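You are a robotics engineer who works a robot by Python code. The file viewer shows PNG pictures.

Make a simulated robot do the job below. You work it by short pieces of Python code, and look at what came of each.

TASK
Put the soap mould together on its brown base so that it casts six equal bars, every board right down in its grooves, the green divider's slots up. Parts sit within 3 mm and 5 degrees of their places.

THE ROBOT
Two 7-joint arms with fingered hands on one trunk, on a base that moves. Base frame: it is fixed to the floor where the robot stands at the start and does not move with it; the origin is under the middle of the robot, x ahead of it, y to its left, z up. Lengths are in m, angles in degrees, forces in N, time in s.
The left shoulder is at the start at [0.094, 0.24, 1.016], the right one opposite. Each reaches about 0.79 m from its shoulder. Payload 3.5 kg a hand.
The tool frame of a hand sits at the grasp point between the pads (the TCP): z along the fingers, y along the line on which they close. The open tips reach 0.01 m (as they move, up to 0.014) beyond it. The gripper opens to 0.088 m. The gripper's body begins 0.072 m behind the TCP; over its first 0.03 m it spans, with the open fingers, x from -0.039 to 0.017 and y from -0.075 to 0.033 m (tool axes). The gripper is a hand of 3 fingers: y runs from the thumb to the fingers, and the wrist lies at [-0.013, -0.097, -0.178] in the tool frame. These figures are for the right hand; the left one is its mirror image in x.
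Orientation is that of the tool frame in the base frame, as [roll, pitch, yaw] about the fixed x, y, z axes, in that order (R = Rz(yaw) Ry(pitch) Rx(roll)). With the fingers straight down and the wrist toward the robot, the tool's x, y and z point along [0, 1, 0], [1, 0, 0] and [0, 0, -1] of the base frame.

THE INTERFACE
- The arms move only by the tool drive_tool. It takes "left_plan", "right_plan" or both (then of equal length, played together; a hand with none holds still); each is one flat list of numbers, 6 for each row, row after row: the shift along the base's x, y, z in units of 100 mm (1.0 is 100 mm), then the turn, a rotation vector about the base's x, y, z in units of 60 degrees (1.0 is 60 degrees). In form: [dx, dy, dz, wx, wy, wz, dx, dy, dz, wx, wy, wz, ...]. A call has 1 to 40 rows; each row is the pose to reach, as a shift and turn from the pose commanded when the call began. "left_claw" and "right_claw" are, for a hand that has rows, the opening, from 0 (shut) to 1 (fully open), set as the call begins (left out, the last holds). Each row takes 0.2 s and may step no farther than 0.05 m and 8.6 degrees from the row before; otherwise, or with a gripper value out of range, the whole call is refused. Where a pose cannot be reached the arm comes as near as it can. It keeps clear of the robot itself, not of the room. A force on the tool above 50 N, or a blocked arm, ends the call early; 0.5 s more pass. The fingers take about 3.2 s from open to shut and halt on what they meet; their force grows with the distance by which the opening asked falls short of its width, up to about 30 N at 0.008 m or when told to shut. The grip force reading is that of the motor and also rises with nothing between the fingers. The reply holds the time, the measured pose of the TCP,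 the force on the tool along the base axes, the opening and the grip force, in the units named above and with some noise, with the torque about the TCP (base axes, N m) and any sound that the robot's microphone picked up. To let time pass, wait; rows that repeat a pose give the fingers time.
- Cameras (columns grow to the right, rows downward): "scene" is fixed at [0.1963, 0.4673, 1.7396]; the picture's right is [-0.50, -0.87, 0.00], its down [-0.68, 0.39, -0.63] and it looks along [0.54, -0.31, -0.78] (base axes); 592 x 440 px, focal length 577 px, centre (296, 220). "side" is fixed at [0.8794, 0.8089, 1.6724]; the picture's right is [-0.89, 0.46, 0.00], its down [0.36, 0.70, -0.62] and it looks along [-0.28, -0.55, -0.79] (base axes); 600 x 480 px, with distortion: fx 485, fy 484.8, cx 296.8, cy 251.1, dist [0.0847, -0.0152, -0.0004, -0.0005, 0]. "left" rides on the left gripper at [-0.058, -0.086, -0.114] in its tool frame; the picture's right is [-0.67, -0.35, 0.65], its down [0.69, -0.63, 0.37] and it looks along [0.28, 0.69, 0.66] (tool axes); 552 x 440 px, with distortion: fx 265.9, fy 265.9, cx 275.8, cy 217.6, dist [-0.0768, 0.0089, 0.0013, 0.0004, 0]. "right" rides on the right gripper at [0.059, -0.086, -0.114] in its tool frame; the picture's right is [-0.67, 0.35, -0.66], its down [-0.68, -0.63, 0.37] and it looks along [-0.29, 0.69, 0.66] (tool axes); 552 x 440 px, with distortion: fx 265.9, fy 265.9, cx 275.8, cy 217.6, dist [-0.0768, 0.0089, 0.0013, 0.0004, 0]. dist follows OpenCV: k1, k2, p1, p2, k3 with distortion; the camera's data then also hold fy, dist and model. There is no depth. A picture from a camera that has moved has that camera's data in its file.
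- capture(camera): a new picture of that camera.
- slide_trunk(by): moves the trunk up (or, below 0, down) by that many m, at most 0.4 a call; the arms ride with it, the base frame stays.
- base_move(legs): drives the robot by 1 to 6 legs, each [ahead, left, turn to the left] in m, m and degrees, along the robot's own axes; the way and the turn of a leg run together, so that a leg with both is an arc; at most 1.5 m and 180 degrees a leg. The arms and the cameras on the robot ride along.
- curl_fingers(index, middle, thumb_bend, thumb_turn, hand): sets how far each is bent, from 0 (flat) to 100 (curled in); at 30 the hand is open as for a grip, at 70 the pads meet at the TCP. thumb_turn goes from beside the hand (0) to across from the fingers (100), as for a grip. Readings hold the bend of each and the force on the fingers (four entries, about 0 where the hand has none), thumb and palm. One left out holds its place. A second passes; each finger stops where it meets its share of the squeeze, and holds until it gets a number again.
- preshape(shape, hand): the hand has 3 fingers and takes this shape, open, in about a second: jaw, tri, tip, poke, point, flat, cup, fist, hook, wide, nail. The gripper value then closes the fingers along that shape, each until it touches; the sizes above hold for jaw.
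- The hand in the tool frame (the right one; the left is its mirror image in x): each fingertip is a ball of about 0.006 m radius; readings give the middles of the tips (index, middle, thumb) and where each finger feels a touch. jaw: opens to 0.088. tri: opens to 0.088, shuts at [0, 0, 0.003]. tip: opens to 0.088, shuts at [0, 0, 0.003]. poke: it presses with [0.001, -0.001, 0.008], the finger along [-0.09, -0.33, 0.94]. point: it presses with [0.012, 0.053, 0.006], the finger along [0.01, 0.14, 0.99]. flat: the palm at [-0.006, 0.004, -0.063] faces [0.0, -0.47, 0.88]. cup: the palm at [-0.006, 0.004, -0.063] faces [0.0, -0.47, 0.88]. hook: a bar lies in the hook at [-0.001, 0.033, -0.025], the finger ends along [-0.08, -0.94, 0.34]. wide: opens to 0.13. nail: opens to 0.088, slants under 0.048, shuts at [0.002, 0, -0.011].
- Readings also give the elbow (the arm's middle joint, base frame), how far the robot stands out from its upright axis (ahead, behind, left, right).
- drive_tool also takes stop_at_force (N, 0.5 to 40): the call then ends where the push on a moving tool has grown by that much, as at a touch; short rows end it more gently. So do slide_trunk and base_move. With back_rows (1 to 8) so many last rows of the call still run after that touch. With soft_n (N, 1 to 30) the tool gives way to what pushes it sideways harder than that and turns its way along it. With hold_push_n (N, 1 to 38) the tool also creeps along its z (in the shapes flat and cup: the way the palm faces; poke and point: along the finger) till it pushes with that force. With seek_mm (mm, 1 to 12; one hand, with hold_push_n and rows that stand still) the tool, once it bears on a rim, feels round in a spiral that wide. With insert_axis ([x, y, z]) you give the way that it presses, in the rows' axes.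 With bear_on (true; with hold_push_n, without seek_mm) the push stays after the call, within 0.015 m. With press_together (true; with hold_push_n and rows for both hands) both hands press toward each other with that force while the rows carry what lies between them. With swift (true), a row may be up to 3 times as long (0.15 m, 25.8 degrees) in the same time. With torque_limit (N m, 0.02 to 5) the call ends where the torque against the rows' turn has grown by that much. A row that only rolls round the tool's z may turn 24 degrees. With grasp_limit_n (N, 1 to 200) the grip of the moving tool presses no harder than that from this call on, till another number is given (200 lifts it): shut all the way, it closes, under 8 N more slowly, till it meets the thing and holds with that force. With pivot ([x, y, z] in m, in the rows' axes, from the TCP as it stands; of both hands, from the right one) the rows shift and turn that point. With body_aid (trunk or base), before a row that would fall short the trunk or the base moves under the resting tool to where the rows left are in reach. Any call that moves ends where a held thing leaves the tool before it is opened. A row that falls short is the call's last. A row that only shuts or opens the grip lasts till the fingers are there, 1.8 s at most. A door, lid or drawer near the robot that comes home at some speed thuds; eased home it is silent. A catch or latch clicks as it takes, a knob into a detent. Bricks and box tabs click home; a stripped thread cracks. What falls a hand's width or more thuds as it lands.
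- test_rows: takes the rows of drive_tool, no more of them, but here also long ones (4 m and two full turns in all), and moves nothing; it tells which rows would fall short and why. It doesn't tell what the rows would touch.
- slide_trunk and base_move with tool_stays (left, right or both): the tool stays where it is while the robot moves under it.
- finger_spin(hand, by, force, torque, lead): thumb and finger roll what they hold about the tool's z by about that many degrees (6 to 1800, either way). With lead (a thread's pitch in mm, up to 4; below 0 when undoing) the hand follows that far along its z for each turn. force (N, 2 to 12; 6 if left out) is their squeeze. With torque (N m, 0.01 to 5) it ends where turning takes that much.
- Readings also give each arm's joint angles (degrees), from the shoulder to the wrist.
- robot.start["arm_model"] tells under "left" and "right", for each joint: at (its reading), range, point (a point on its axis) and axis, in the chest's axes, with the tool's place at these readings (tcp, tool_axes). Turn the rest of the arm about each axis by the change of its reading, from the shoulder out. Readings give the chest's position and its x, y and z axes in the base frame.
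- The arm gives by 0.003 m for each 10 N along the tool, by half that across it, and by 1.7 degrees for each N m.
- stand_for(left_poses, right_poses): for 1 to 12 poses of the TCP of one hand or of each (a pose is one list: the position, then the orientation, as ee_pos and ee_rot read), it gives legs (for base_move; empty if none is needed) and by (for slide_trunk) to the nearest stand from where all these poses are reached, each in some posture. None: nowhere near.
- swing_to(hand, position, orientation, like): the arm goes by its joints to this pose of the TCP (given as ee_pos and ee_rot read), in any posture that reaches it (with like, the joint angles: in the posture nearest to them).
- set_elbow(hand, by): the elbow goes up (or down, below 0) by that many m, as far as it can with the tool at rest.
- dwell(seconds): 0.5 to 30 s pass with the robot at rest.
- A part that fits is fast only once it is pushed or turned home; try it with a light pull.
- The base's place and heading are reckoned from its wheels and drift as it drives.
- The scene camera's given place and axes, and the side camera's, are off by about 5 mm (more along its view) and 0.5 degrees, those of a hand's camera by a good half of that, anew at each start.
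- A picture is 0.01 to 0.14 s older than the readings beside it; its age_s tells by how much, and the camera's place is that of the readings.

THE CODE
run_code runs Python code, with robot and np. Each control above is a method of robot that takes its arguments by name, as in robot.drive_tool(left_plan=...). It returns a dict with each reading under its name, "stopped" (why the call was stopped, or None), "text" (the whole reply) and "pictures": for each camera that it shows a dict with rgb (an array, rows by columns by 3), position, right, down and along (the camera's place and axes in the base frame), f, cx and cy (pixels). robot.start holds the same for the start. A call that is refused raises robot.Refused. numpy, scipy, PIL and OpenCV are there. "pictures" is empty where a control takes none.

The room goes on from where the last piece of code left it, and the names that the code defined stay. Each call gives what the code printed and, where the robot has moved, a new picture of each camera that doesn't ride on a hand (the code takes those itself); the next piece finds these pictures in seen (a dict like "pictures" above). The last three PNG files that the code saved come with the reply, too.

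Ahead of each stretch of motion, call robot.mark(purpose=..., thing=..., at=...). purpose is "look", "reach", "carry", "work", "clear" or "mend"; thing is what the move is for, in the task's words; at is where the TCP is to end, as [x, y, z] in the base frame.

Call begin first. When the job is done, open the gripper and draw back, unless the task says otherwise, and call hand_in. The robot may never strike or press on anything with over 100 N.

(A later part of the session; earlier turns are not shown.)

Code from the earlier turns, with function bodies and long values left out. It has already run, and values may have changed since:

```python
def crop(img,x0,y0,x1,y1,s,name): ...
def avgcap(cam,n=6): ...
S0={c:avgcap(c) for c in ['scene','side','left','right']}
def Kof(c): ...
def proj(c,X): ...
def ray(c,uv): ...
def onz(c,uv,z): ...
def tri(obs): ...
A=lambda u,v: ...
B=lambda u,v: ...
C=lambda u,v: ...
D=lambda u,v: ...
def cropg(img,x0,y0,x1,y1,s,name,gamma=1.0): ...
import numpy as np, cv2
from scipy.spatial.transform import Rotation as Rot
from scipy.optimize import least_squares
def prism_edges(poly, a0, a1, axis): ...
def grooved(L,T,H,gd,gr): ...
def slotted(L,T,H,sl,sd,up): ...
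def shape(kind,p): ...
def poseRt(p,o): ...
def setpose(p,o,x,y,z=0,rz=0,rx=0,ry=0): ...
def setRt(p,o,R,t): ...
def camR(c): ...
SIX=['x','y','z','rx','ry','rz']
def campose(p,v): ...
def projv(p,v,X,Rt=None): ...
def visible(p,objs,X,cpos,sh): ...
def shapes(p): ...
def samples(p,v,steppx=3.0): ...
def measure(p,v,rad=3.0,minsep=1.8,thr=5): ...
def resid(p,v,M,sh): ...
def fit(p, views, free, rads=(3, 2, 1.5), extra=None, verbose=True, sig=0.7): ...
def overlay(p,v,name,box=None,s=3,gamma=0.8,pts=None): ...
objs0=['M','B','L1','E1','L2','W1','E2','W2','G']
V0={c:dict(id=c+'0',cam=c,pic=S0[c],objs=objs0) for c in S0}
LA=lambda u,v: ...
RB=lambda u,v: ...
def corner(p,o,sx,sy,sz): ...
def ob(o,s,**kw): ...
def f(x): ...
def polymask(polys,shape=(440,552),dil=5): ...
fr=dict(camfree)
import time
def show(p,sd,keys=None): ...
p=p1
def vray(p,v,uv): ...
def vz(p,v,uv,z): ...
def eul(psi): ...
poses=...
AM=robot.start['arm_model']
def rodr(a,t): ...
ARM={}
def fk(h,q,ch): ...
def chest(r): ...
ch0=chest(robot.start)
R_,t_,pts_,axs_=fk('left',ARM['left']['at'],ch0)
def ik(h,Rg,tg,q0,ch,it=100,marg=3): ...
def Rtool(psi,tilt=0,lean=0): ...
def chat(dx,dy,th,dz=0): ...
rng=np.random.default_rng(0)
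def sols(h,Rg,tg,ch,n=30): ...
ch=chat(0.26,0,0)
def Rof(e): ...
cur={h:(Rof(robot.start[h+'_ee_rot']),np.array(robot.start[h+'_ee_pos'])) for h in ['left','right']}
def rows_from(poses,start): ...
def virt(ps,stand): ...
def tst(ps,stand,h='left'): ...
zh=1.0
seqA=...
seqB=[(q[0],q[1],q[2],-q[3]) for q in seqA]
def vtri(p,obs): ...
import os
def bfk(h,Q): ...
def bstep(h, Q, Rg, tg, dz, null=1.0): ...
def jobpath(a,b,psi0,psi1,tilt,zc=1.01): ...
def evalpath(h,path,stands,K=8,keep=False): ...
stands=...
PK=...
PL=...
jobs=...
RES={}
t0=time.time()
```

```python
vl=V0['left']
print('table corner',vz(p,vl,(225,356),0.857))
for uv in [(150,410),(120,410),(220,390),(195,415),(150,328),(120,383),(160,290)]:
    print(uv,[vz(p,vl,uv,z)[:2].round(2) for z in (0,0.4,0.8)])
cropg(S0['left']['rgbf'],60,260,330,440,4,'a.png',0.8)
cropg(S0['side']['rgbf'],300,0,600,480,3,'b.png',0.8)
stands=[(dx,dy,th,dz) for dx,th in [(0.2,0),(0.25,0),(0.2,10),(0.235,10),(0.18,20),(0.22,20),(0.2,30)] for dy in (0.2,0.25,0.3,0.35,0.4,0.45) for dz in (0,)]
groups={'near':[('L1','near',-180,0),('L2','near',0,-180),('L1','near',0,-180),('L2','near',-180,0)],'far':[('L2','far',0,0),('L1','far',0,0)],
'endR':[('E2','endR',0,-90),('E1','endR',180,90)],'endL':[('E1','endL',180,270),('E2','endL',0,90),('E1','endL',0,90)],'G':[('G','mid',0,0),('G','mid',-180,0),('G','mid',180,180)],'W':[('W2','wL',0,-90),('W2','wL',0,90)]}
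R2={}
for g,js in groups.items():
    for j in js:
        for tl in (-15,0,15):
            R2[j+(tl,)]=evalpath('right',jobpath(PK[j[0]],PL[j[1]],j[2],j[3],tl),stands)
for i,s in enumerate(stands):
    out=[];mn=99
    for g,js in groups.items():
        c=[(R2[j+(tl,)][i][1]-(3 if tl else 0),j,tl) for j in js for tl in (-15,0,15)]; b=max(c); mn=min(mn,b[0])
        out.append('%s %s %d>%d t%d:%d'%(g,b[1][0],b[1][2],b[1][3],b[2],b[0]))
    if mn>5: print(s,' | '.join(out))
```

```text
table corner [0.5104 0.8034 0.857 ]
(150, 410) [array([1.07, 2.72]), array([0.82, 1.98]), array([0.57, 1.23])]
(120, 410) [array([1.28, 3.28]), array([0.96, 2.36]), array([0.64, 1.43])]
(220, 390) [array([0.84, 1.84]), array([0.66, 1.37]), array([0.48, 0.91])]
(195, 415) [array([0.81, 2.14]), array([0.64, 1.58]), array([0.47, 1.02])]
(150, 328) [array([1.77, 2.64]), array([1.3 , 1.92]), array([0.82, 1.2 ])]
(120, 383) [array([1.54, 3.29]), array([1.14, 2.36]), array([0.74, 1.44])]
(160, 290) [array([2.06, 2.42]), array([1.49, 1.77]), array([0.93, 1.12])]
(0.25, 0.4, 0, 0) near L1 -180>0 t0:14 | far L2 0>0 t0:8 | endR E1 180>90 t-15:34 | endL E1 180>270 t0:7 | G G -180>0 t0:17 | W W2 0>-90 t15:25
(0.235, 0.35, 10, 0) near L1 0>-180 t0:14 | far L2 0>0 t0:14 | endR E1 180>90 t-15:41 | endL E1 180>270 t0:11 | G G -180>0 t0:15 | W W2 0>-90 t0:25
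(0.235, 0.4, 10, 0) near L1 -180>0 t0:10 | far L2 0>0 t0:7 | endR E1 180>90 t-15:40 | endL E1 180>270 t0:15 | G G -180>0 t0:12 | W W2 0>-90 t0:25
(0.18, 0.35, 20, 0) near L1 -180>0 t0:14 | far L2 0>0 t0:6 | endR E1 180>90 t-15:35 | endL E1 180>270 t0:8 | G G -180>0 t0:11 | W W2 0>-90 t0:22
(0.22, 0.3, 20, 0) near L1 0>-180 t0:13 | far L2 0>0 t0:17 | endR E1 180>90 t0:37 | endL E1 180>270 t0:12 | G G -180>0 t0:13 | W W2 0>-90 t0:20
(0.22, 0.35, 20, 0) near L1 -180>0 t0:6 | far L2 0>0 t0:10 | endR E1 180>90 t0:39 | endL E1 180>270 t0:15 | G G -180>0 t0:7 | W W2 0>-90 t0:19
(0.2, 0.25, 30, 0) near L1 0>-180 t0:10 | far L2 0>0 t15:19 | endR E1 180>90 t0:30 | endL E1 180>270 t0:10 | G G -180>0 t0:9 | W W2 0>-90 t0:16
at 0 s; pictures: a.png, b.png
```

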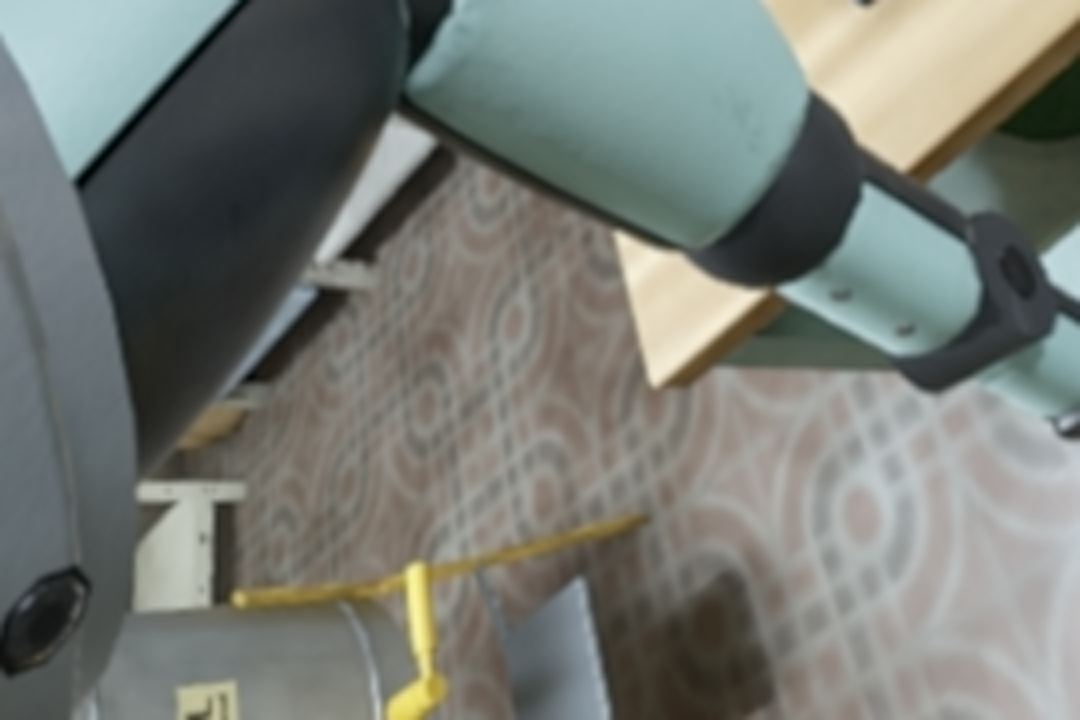

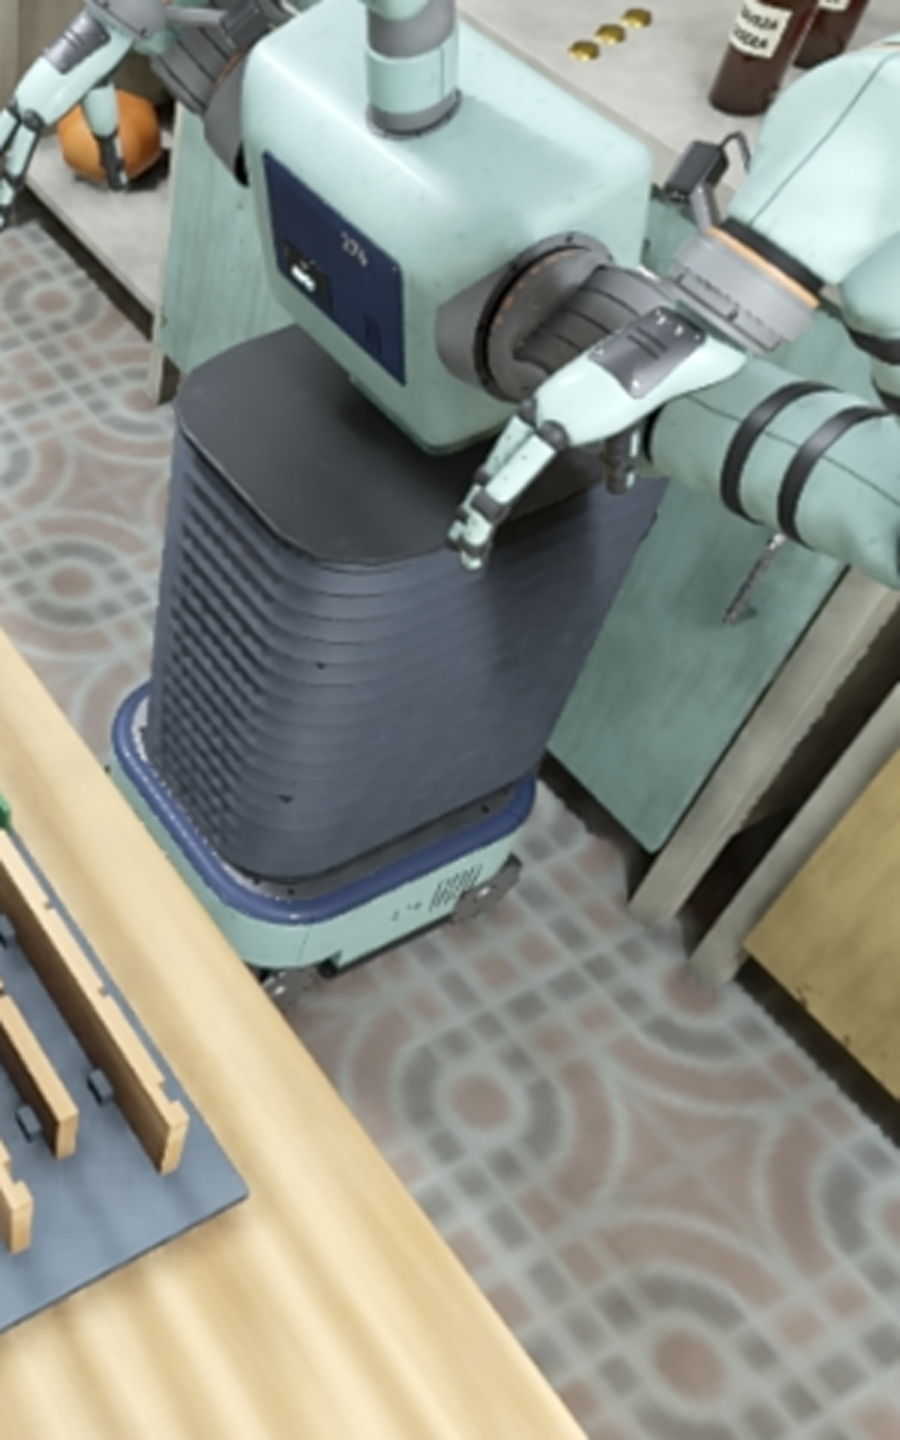

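```python
def seq(js,psi=0,start=None,zc=1.01):
    out=[]; last=start
    for j in js:
        a,b=PK[j[0]],PL[j[1]]; tl=j[4] if len(j)>4 else 0
        if last is not None and abs(j[2]-last[3])>100: out.append(((last[0]+a[0])/2,(last[1]+a[1])/2,zc,(last[3]+j[2])/2,tl))
        out+=[(a[0],a[1],zc,j[2],tl),(*a,j[2],tl),(a[0],a[1],zc,j[2],tl)]
        if abs(j[3]-j[2])>100: out.append(((a[0]+b[0])/2,(a[1]+b[1])/2,zc,(j[2]+j[3])/2,tl))
        out+=[(b[0],b[1],zc,j[3],tl),(*b,j[3],tl),(b[0],b[1],zc,j[3],tl)]; last=out[-1]
    return out
parts={'LL':[('L2','far',0,0),('L1','near',0,-180),('E1','endL',-180,-90)],'LL2':[('L1','far',0,0),('L2','near',0,-180)],'LL3':[('L2','far',0,0),('L1','near',-180,0)],'EG':[('E2','endR',0,-90),('G','mid',-180,0),('W2','wL',0,-90)]}
for st in [(0.235,0.35,10,0),(0.25,0.39,0,0),(0.22,0.3,20,0),(0.235,0.35,10,0.1),(0.25,0.39,0,0.1)]:
    print(st)
    for k,js in parts.items(): print('  ',k,tst(seq(js),st,'right').split('\n')[0][:210])
```

```text
(0.235, 0.35, 10, 0)
   LL right hand would fall short: row 11, 12, 13, 14, 15, 16, 17 (row 11: joint 7 at its end (1 is at the shoulder); short by 0.09 m and 140.0 degrees; another posture of the arm reaches the last pose; with body_aid
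   LL2 right hand would fall short: row 11, 12, 13 (row 11: joint 1, 7 at its end (1 is at the shoulder); short by 0.086 m and 141.0 degrees; another posture of the arm reaches the last pose; with body_aid the robot l
   LL3 right hand would fall short: row 8, 9, 10, 11 (row 8: joint 7 at its end (1 is at the shoulder); short by 0.092 m and 115.0 degrees; another posture of the arm reaches the last pose; with body_aid the robot loo
   EG right hand would fall short: row 7, 8, 9, 10 (row 7: joint 7 at its end (1 is at the shoulder); short by 0.18 m and 159.0 degrees; another posture of the arm reaches the last pose; with body_aid the robot looks
(0.25, 0.39, 0, 0)
   LL right hand would fall short: row 11, 12, 13, 14, 15, 16, 17 (row 11: joint 7 at its end (1 is at the shoulder); short by 0.092 m and 143.0 degrees; another posture of the arm reaches the last pose; with body_ai
   LL2 right hand would fall short: row 11, 12, 13 (row 11: joint 7 at its end (1 is at the shoulder); short by 0.088 m and 145.0 degrees; another posture of the arm reaches the last pose; with body_aid the robot look
   LL3 right hand would fall short: row 8, 9, 10, 11 (row 8: joint 7 at its end (1 is at the shoulder); short by 0.095 m and 120.0 degrees; another posture of the arm reaches the last pose; with body_aid the robot loo
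   EG right hand would fall short: row 7, 8, 9, 10 (row 7: joint 7 at its end (1 is at the shoulder); short by 0.183 m and 161.0 degrees; another posture of the arm reaches the last pose; with body_aid the robot look
(0.22, 0.3, 20, 0)
   LL right hand would fall short: row 11, 12, 13, 14, 15, 16, 17 (row 11: joint 7 at its end (1 is at the shoulder); short by 0.089 m and 137.0 degrees; another posture of the arm reaches the last pose; with body_ai
   LL2 right hand would fall short: row 11, 12, 13 (row 11: joint 1, 7 at its end (1 is at the shoulder); short by 0.084 m and 138.0 degrees; another posture of the arm reaches the last pose; with body_aid the robot l
   LL3 right hand would fall short: row 8, 9, 10, 11 (row 8: joint 7 at its end (1 is at the shoulder); short by 0.088 m and 110.0 degrees; another posture of the arm reaches the last pose; with body_aid the robot loo
   EG right hand would fall short: row 7, 8, 9, 10 (row 7: joint 7 at its end (1 is at the shoulder); short by 0.174 m and 153.0 degrees; another posture of the arm reaches the last pose; with body_aid the robot look
(0.235, 0.35, 10, 0.1)
   LL right hand would fall short: row 11, 12, 13, 14, 15, 16, 17 (row 11: joint 3, 7 at its end (1 is at the shoulder); short by 0.085 m and 132.0 degrees; another posture of the arm reaches the last pose; with body
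   LL2 right hand would fall short: row 11, 12, 13 (row 11: joint 7 at its end (1 is at the shoulder); short by 0.081 m and 135.0 degrees; another posture of the arm reaches the last pose; with body_aid the robot look
   LL3 right hand would fall short: row 8, 9, 10, 11 (row 8: joint 7 at its end (1 is at the shoulder); short by 0.085 m and 105.0 degrees; another posture of the arm reaches the last pose; with body_aid the robot loo
   EG right hand would fall short: row 7, 8, 9, 10 (row 7: joint 7 at its end (1 is at the shoulder); short by 0.168 m and 148.0 degrees; another posture of the arm reaches the last pose; with body_aid the robot look
(0.25, 0.39, 0, 0.1)
   LL right hand would fall short: row 11, 12, 13, 14, 15, 16, 17 (row 11: joint 7 at its end (1 is at the shoulder); short by 0.086 m and 136.0 degrees; another posture of the arm reaches the last pose; with body_ai
   LL2 right hand would fall short: row 11, 12, 13 (row 11: joint 7 at its end (1 is at the shoulder); short by 0.083 m and 138.0 degrees; another posture of the arm reaches the last pose; with body_aid the robot look
   LL3 right hand would fall short: row 8, 9, 10, 11 (row 8: joint 7 at its end (1 is at the shoulder); short by 0.089 m and 110.0 degrees; another posture of the arm reaches the last pose; with body_aid the robot loo
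   EG right hand would fall short: row 7, 8, 9, 10 (row 7: joint 7 at its end (1 is at the shoulder); short by 0.172 m and 151.0 degrees; another posture of the arm reaches the last pose; with body_aid the robot look
at 0 s; pictures: scene, side
```

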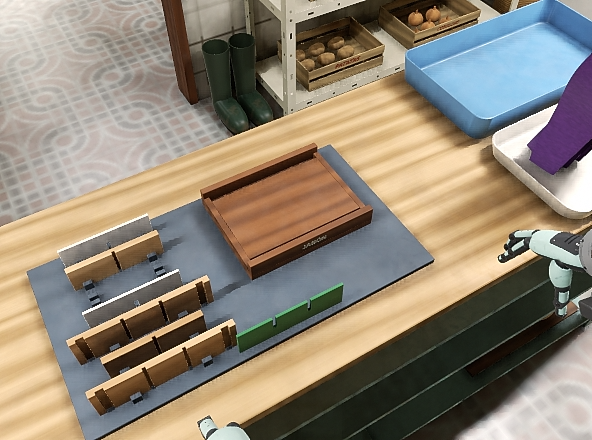

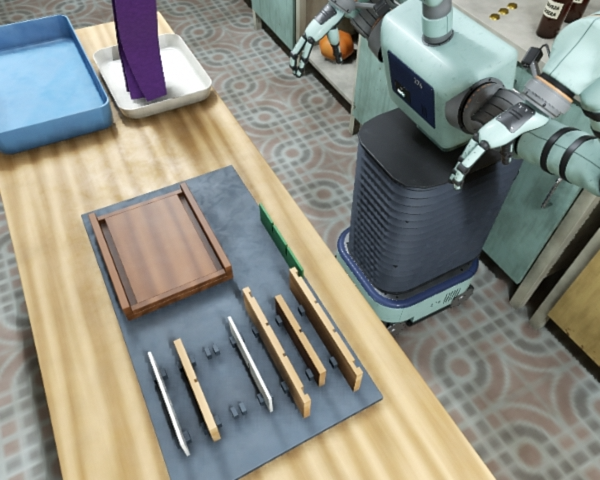

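```python
def detail(h,j,st,tl=0):
    b,H=evalpath(h,jobpath(PK[j[0]],PL[j[1]],j[2],j[3],tl),[st],keep=True); seen_=[]
    for k in np.argsort(-b):
        if b[k]<-5 or any(np.abs(H[0,k]-s).max()<20 for s in seen_): continue
        seen_.append(H[0,k]); print(h,j,tl,'m=%d'%b[k],H[0,k].round(0),H[len(H)//2,k].round(0),H[-1,k].round(0))
st=(0.235,0.35,10,0)
for j in [('L2','far',0,0),('L1','near',0,-180),('L1','near',-180,0),('L1','near',0,180),('L1','near',180,0),('E2','endR',0,-90),('E1','endR',180,90),('E1','endL',180,270),('E1','endL',0,90),('G','mid',-180,0),('G','mid',180,0),('W2','wL',0,-90),('W2','wL',0,90)]: detail('right',j,st)
st=(0.22,0.14,0,0.0)
for j in [('L2','far',0,0),('L1','near',180,0),('L1','near',0,180),('E2','endR',0,-90),('E1','endL',180,270),('G','mid',180,0),('W2','wL',0,-90)]: detail('left',j,st)
```

```text
right ('L2', 'far', 0, 0) 0 m=33 [134.  40. -97. 110. 107. -95. 139.] [ 116.   72.  -71.  106.  110. -105.  103.] [113.  85. -91.  94.  98. -71.  70.]
right ('L2', 'far', 0, 0) 0 m=14 [ 135.   40.  -98.  110. -130.   94.  -98.] [ 131.   74.  -91.  106. -125.   92. -135.] [ 126.   84. -108.   94. -114.   63. -145.]
right ('L2', 'far', 0, 0) 0 m=10 [ 158.   31. -124.  110.  110.  -61.  129.] [ 118.   73.  -75.  106.  110. -103.  103.] [113.  85. -91.  94.  98. -71.  70.]
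right ('L1', 'near', 0, -180) 0 m=14 [ 138.   36.  -91.  123. -131.  105.  -87.] [ 150.   51. -108.  105. -111.  143.  -67.] [ 129.   76. -114.   88.  -92.  136.  -11.]
right ('L1', 'near', -180, 0) 0 m=8 [122.  35. -87.  86. -69. 106.  48.] [ 152.   51. -110.  105. -109.  141.  -66.] [ 129.  108. -102.  136. -130.   81. -134.]
right ('E2', 'endR', 0, -90) 0 m=23 [ 127.   37. -101.   80. -125.   80. -117.] [ 140.   65. -107.   95. -133.  121. -110.] [ 133.   81. -118.   95. -137.  126.  -94.]
right ('E2', 'endR', 0, -90) 0 m=4 [121.  37. -91.  80.  98. -88. 110.] [ 141.   65. -109.   95.  129. -119.  151.] [ 145.   76. -137.   94.  131. -113.  167.]
right ('E1', 'endR', 180, 90) 0 m=30 [120.  32. -88.  74. -74. 114.  37.] [119.  78. -85.  84. -73. 116.  59.] [109.  93. -95.  70. -66. 100.  65.]
right ('E1', 'endR', 180, 90) 0 m=-3 [ 142.   25. -126.   74. -153. -102.  -98.] [ 152.   70. -138.   83. -159. -103.  -71.] [ 141.   85. -146.   69. -167.  -92.  -71.]
right ('E1', 'endL', 180, 270) 0 m=11 [121.  32. -90.  74. -73. 114.  36.] [ 148.   32. -130.   65.  -95.  150.  -66.] [ 134.   52. -114.   85. -123.  131.  -80.]
right ('E1', 'endL', 0, 90) 0 m=11 [137.  38. -97. 118. 109. -97. 149.] [105.  73. -56. 112. 119. -86.  51.] [ 89.  74. -54.  87. 146. -90. -20.]
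right ('G', 'mid', -180, 0) 0 m=15 [103.  74. -73. 120. -81. 116.  42.] [ 153.   68. -118.  111. -122.  143.  -80.] [ 124.   97. -101.  116. -125.   73. -138.]
right ('G', 'mid', -180, 0) 0 m=15 [ 128.   74. -104.  121.  -67.  102.   37.] [ 153.   68. -118.  111. -122.  143.  -80.] [ 124.   97. -101.  116. -125.   73. -138.]
right ('W2', 'wL', 0, -90) 0 m=25 [ 123.   33.  -98.   65. -123.   79. -128.] [ 139.   50. -106.   81. -129.  120. -110.] [ 133.   63. -115.   91. -129.  130.  -83.]
right ('W2', 'wL', 0, -90) 0 m=0 [120.  33. -91.  65.  98. -83.  98.] [ 140.   50. -108.   81.  133. -119.  152.] [ 150.   52. -144.   90.  147. -104.  171.]
right ('W2', 'wL', 0, 90) 0 m=4 [120.  33. -91.  65.  98. -83.  98.] [110.  71. -68.  88. 125. -79.  25.] [ 80.  80. -44.  84. 151. -98. -24.]
left ('L2', 'far', 0, 0) 0 m=14 [ 126.  102. -104.  127.   93.  -68.   77.] [120.  60. -76.  93. 107. -95.  91.] [117.  26. -79.  55.  95. -85.  83.]
left ('L2', 'far', 0, 0) 0 m=12 [ 102.  102.  -77.  127. -125.   72. -143.] [ 131.   61.  -92.   94. -120.   84. -140.] [ 122.   26.  -91.   55. -121.   78. -142.]
left ('L2', 'far', 0, 0) 0 m=12 [ 124.  102. -101.  127. -124.   68. -141.] [ 133.   60.  -95.   94. -118.   82. -139.] [ 123.   26.  -91.   55. -121.   78. -142.]
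left ('L1', 'near', 180, 0) 0 m=13 [ 128.   83. -109.  105.  -94.  132.   -7.] [ 150.   50. -109.  101. -116.  139.  -77.] [ 132.   41.  -94.  105. -129.   89. -110.]
left ('E1', 'endL', 180, 270) 0 m=12 [ 126.   75. -112.   92.  -95.  133.  -14.] [126.  60. -97.  65. -70. 122.  43.] [118.  52. -93.  68. -60.  76.  99.]
left ('E1', 'endL', 180, 270) 0 m=0 [ 100.   75.  -75.   92. -163. -161.  -63.] [ 142.   54. -129.   65. -150. -115.  -71.] [ 139.   42. -138.   67. -154.  -68.  -66.]
left ('G', 'mid', 180, 0) 0 m=12 [118.  54. -88. 104. -76. 113.  34.] [ 148.   28. -109.   76. -115.  143.  -84.] [ 128.   37.  -95.   85. -125.   82. -123.]
left ('W2', 'wL', 0, -90) 0 m=21 [114.  70. -98.  76. 105. -58.  51.] [110.  58. -64.  72. 129. -84.  13.] [106.  40. -64.  63. 141. -87. -20.]
at 0 s; pictures: none, as the robot has not moved
```

```python
def rows_from(poses,start):
    R0,t0=start; out=[]; last=np.zeros(3)
    for R,t in poses:
        w=Rot.from_matrix(R@R0.T).as_rotvec(); n=np.linalg.norm(w)
        if n>1e-6:
            w2=w-w/n*2*np.pi
            if np.linalg.norm(w2-last)<np.linalg.norm(w-last): w=w2
        last=w; out+=list((np.array(t)-t0)/0.1)+list(np.degrees(w)/60)
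    return [float(x) for x in out]
for st in [(0.235,0.35,10,0),(0.25,0.39,0,0),(0.22,0.3,20,0),(0.25,0.39,0,0.1)]:
    print(st)
    for k,js in parts.items(): print('  ',k,tst(seq(js),st,'right').split('\n')[0][:210])
```

```text
(0.235, 0.35, 10, 0)
   LL every row is in reach
   LL2 every row is in reach
   LL3 every row is in reach
   EG every row is in reach
(0.25, 0.39, 0, 0)
   LL every row is in reach
   LL2 every row is in reach
   LL3 every row is in reach
   EG every row is in reach
(0.22, 0.3, 20, 0)
   LL every row is in reach
   LL2 every row is in reach
   LL3 every row is in reach
   EG every row is in reach
(0.25, 0.39, 0, 0.1)
   LL every row is in reach
   LL2 every row is in reach
   LL3 every row is in reach
   EG every row is in reach
at 0 s; pictures: scene, side
```

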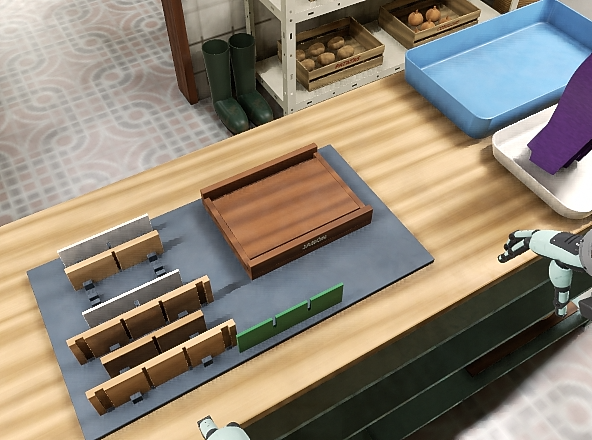

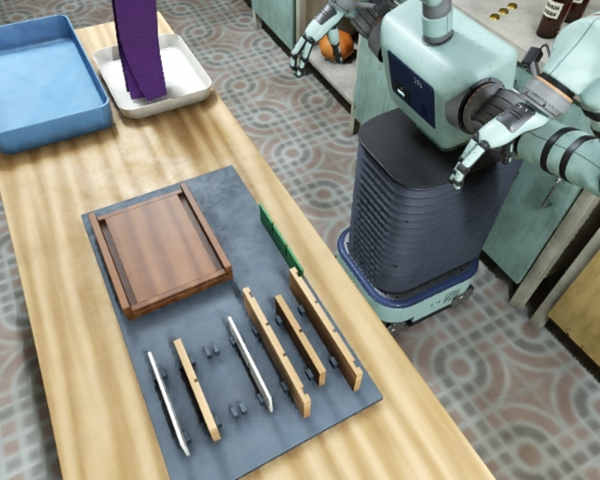

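```python
robot.mark(purpose='reach',thing='long side board of the soap mould',at=[0.65,0.375,1.09])
r=robot.base_move(legs=[[0.245,0.387,0]])
print(r['text'])
```

```text
time: 3.1
left_ee_pos: [0.6186, 0.8211, 1.1429]
left_ee_rot: [-179.8, 0.1, 89.8]
left_ft_force: [0.1, 0.0, 0.6]
left_ft_torque: [-0.03, -0.02, 0.03]
left_grip_width: 0.0878
left_gripper_force: 0.1
left_shape: jaw
left_bend: [30.0, 30.0, 30.0, 97.0]
left_finger forces: [0.1, 0.1, 0.1, 0.1, 0.0, 0.1]
left_fingertips: [[-0.0049, 0.0491, 0.0027], [0.0085, 0.0495, 0.0031], [0.0001, -0.0498, 0.0016]]
left_joint angles: [-17.3, 99.7, 92.9, 104.5, 155.7, -138.0, 77.4]
left_elbow: [0.3713, 0.9214, 1.0935]
right_ee_pos: [0.6582, 0.3769, 1.0929]
right_ee_rot: [-179.8, 0.2, 89.8]
right_ft_force: [0.5, 0.1, 0.2]
right_ft_torque: [0.02, 0.01, 0.0]
right_grip_width: 0.0876
right_gripper_force: 0.1
right_shape: jaw
right_bend: [30.0, 30.0, 30.0, 97.0]
right_finger forces: [0.0, 0.1, 0.0, 0.1, 0.1, 0.0]
right_fingertips: [[0.0052, 0.0487, 0.0026], [-0.0095, 0.0496, 0.0024], [-0.0006, -0.0501, 0.0011]]
right_joint angles: [148.1, 53.3, -74.4, 116.6, -117.8, 116.0, -122.5]
right_elbow: [0.5758, 0.0786, 1.2537]
trunk travel left (down, up): [-0.113, 0.342]
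robot x, y, heading: [0.2538, 0.3906, -0.2]
stands out: [0.469, 0.254, 0.598, 0.365]
chest position: [0.3183, 0.3901, 1.0237]
chest axes: [[0.9522, -0.0046, -0.3053], [0.0041, 1.0, -0.0023], [0.3054, 0.0009, 0.9522]]
at 3 s; pictures: scene, side
```

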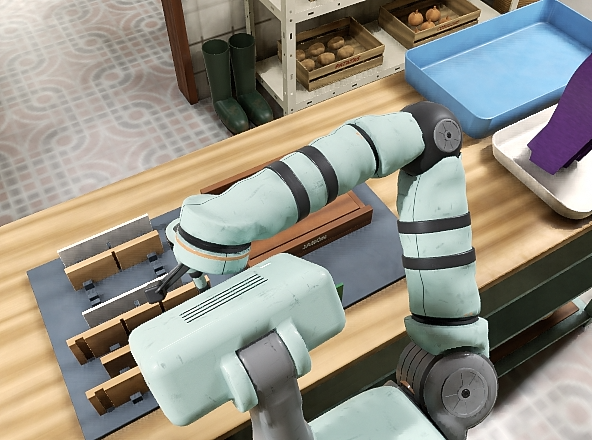

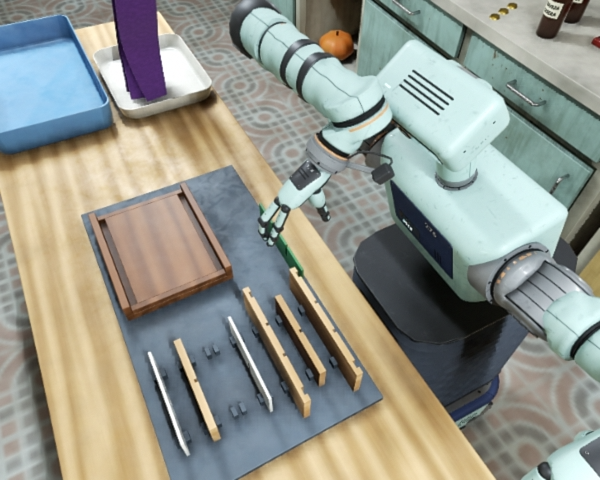

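```python
last=r
S1={c:avgcap(c,4) for c in ['right','left']}
V1={c:dict(id=c+'1',cam=c,pic=S1[c],objs=objs0,mask=V0[c]['mask']) for c in S1}
for v in V0.values(): v['frame']='F'
p.update({'F.x':0,'F.y':0,'F.rz':0})
overlay(p,V1['right'],'a.png',None,3); overlay(p,V1['left'],'b.png',None,2)
for i in range(4):
    c=robot.capture(camera='right')['pictures']['right']; print(c['position'],c['right'],c['down'],c['along'])
```

```text
[0.5745 0.4374 1.2072] [ 0.3492 -0.6675  0.6577] [-0.6329 -0.6856 -0.3597] [ 0.6909 -0.2906 -0.662 ]
[0.5745 0.4374 1.2072] [ 0.3492 -0.6675  0.6577] [-0.6329 -0.6856 -0.3597] [ 0.6909 -0.2906 -0.662 ]
[0.5745 0.4374 1.2072] [ 0.3492 -0.6675  0.6577] [-0.6329 -0.6856 -0.3597] [ 0.6909 -0.2906 -0.662 ]
[0.5745 0.4374 1.2072] [ 0.3492 -0.6675  0.6577] [-0.6329 -0.6856 -0.3597] [ 0.6909 -0.2906 -0.662 ]
at 3 s; pictures: a.png, b.png
```

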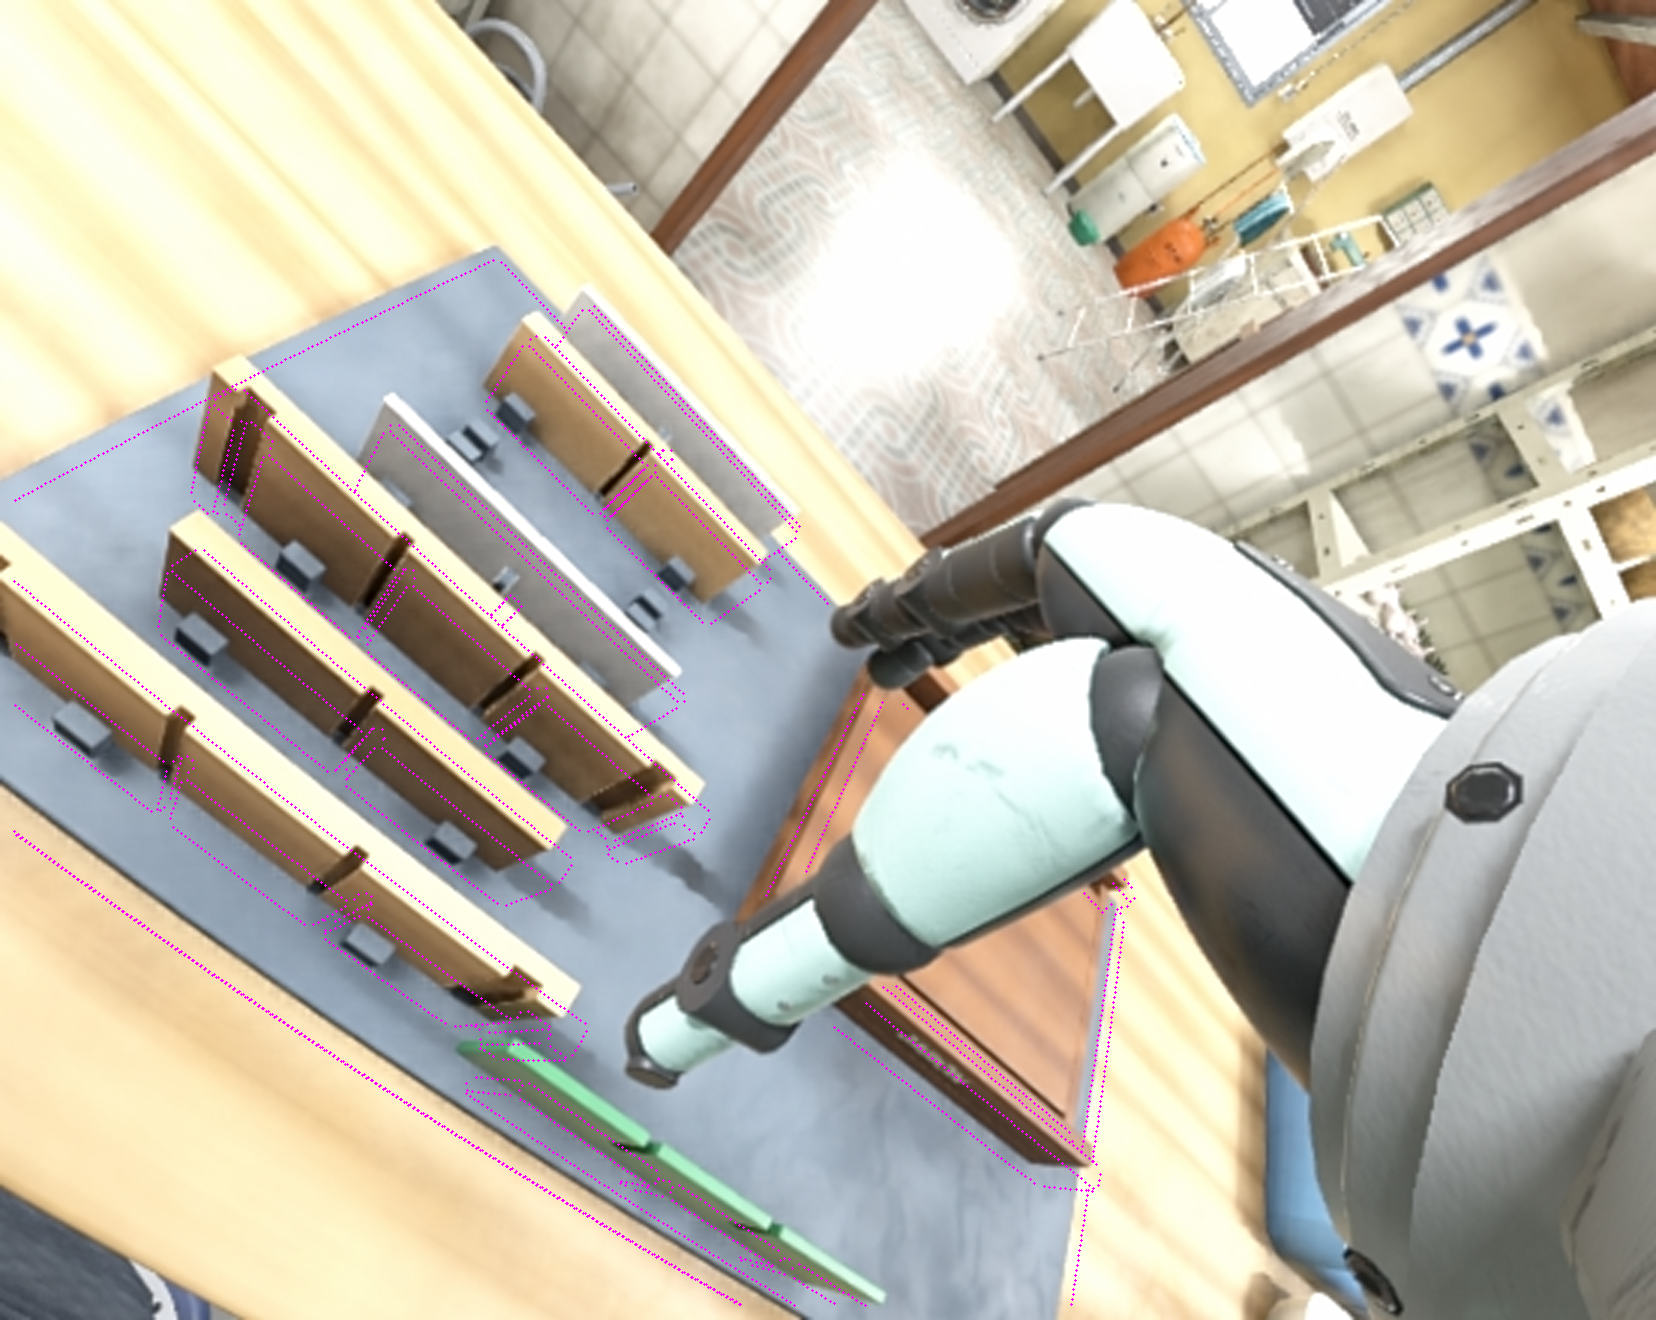

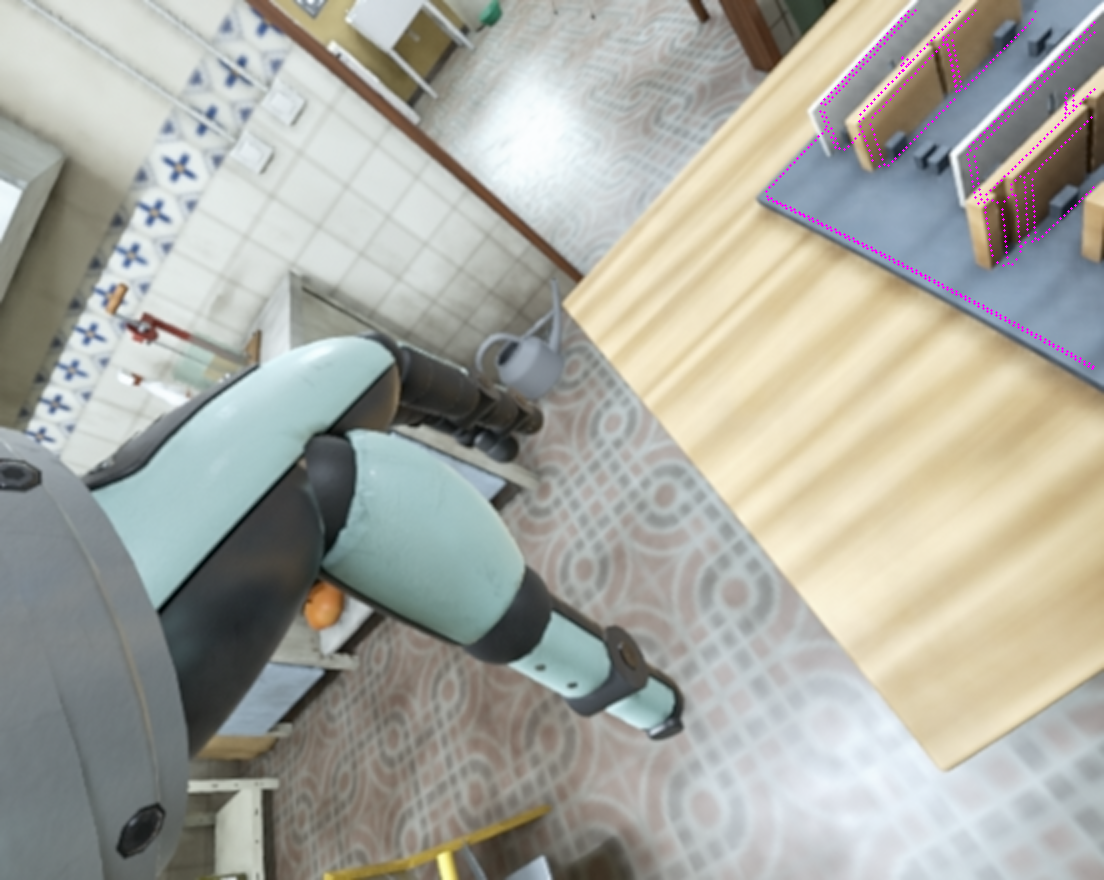

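```python
Q3=lambda u,v:((u+.5)/3-.5,(v+.5)/3-.5)
ob1=[('M',(1,1,0),Q3(497,245)),('L2',(1,1,1),Q3(243,353)),('E1',(1,1,1),Q3(200,510)),('L1',(1,-1,1),Q3(580,988)),('G',(1,-1,1),Q3(887,1295)),('W2',(1,1,1),Q3(588,289)),('L2',(1,-1,1),Q3(706,781)),('B',(-1,-1,1),Q3(1088,1165))]
def shiftall(p,dx,dy,rz):
    q=dict(p); Rf=Rot.from_euler('z',rz).as_matrix()[:2,:2]; c0=np.array([0.8,0.25])
    for o in objs0:
        q[o+'.x'],q[o+'.y']=Rf@(np.array([p[o+'.x'],p[o+'.y']])-c0)+c0+[dx,dy]; q[o+'.rz']=p[o+'.rz']+rz
    q['F.x'],q['F.y'],q['F.rz']=dx,dy,rz; return q
s=least_squares(lambda x:np.concatenate([projv(shiftall(p,*x),V1['right'],corner(shiftall(p,*x),o,*c))[0]-uv for o,c,uv in ob1]),[0,0,0.],x_scale=.01)
print(s.x,s.fun.round(1)); p2=shiftall(p,*s.x)
fr.update({'F.x':(0,.02),'F.y':(0,.02),'F.rz':(0,.02)})
def vfree(v,sp=0.0005,sr=0.002): return {'v_%s.%s'%(v['id'],k):(0,sp if i<3 else sr) for i,k in enumerate(SIX)}
for v in [V0['left'],V0['right'],V1['left'],V1['right']]: fr.update(vfree(v))
views=list(V0.values())+list(V1.values())
p2['mT']=0.006
p2,sd2=fit(p2,views,fr,rads=(3,2,1.5)); show(p2,sd2)
overlay(p2,V1['right'],'a.png',(0,70,390,440),4)
```

```text
[ 0.0088  0.0094 -0.0034] [ 0.1 -1.2 -0.5  0.6  0.3  0.   0.5 -0.4  0.  -0.6  0.2 -1.8 -0.2  0.8  0.9  1.6]
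scene0 1477 med|e| 0.10; side0 1144 med|e| 0.12; left0 898 med|e| 0.20; right0 777 med|e| 0.10; right1 1420 med|e| 0.14; left1 387 med|e| 0.17; 
cam_scene.x=1.96(1.94)  cam_scene.y=1.09(1.80)  cam_scene.z=5.74(2.53)  cam_scene.rx=9.07(1.10)  cam_scene.ry=-1.70(1.78)  cam_scene.rz=5.98(1.90)  cam_side.x=-1.17(2.44)  cam_side.y=3.37(2.20)  cam_side.z=2.96(2.80)  cam_side.rx=0.82(1.21)  cam_side.ry=0.65(1.75)  cam_side.rz=-2.84(2.05)  cam_left.x=-0.01(1.71)  cam_left.y=-1.65(1.62)  cam_left.z=0.15(2.09)  cam_left.rx=-3.67(2.05)  cam_left.ry=5.42(1.91)  cam_left.rz=3.04(2.00)  cam_right.x=0.27(1.63)  cam_right.y=-0.87(1.72)  cam_right.z=-4.21(2.19)  cam_right.rx=-1.94(1.98)  cam_right.ry=-4.05(1.67)  cam_right.rz=-6.74(1.93)  M.x=794.25(2.18)  M.y=277.66(1.97)  M.rz=5.87(2.64)  B.x=851.70(2.41)  B.y=131.14(2.23)  B.rz=6.46(2.75)  L1.x=649.76(1.93)  L1.y=456.23(1.71)  L1.rz=6.58(2.69)  E1.x=697.80(1.95)  E1.y=456.65(1.72)  E1.rz=6.79(2.88)  L2.x=745.94(1.97)  L2.y=457.02(1.73)  L2.rz=6.67(2.71)  W1.x=793.68(2.00)  W1.y=457.39(1.77)  W1.rz=5.83(3.09)  E2.x=889.83(2.10)  E2.y=458.12(1.84)  E2.rz=5.54(3.21)  W2.x=937.70(2.16)  W2.y=458.48(1.91)  W2.rz=5.68(3.47)  G.x=630.42(2.15)  G.y=244.28(1.97)  G.rz=-8.19(2.79)  LL=237.08(0.69)  LT=12.31(0.07)  LH=67.14(0.25)  gd=4.99(0.14)  wy=101.11(0.30)  ww=12.64(0.23)  ny=32.49(0.14)  nw=5.17(0.22)  EL=167.40(0.54)  EH=55.20(0.23)  WL=167.00(0.59)  WT=5.37(0.10)  WH=55.37(0.21)  sw=7.12(0.37)  sd=28.27(0.87)  GL=197.71(0.71)  mW=359.95(1.02)  mL=658.13(1.79)  mT=9.42(0.16)  bW=211.54(0.63)  bL=261.56(0.76)  bH=42.36(0.21)  rw=13.07(0.16)  gw=13.63(0.20)  ew=11.16(0.55)  fH=27.37(0.27)  gH=15.47(1.29)  eH=27.05(0.29)  zm=862.24(2.25)  F.x=10.28(1.25)  F.y=10.60(1.46)  F.rz=-0.31(2.00)  v_left0.x=0.31(0.47)  v_left0.y=0.18(0.47)  v_left0.z=-0.07(0.47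)  v_left0.rx=-1.20(1.53)  v_left0.ry=1.59(1.54)  v_left0.rz=0.75(1.54)  v_right0.x=-0.22(0.46)  v_right0.y=-0.07(0.47)  v_right0.z=0.31(0.45)  v_right0.rx=-1.59(1.54)  v_right0.ry=0.33(1.48)  v_right0.rz=-0.34(1.51)  v_left1.x=-0.31(0.47)  v_left1.y=-0.24(0.47)  v_left1.z=0.08(0.47)  v_left1.rx=0.29(1.56)  v_left1.ry=-0.23(1.60)  v_left1.rz=0.01(1.60)  v_right1.x=0.23(0.46)  v_right1.y=0.03(0.47)  v_right1.z=-0.38(0.45)  v_right1.rx=1.11(1.55)  v_right1.ry=-1.34(1.46)  v_right1.rz=-1.34(1.53)
at 3 s; pictures: a.png
```

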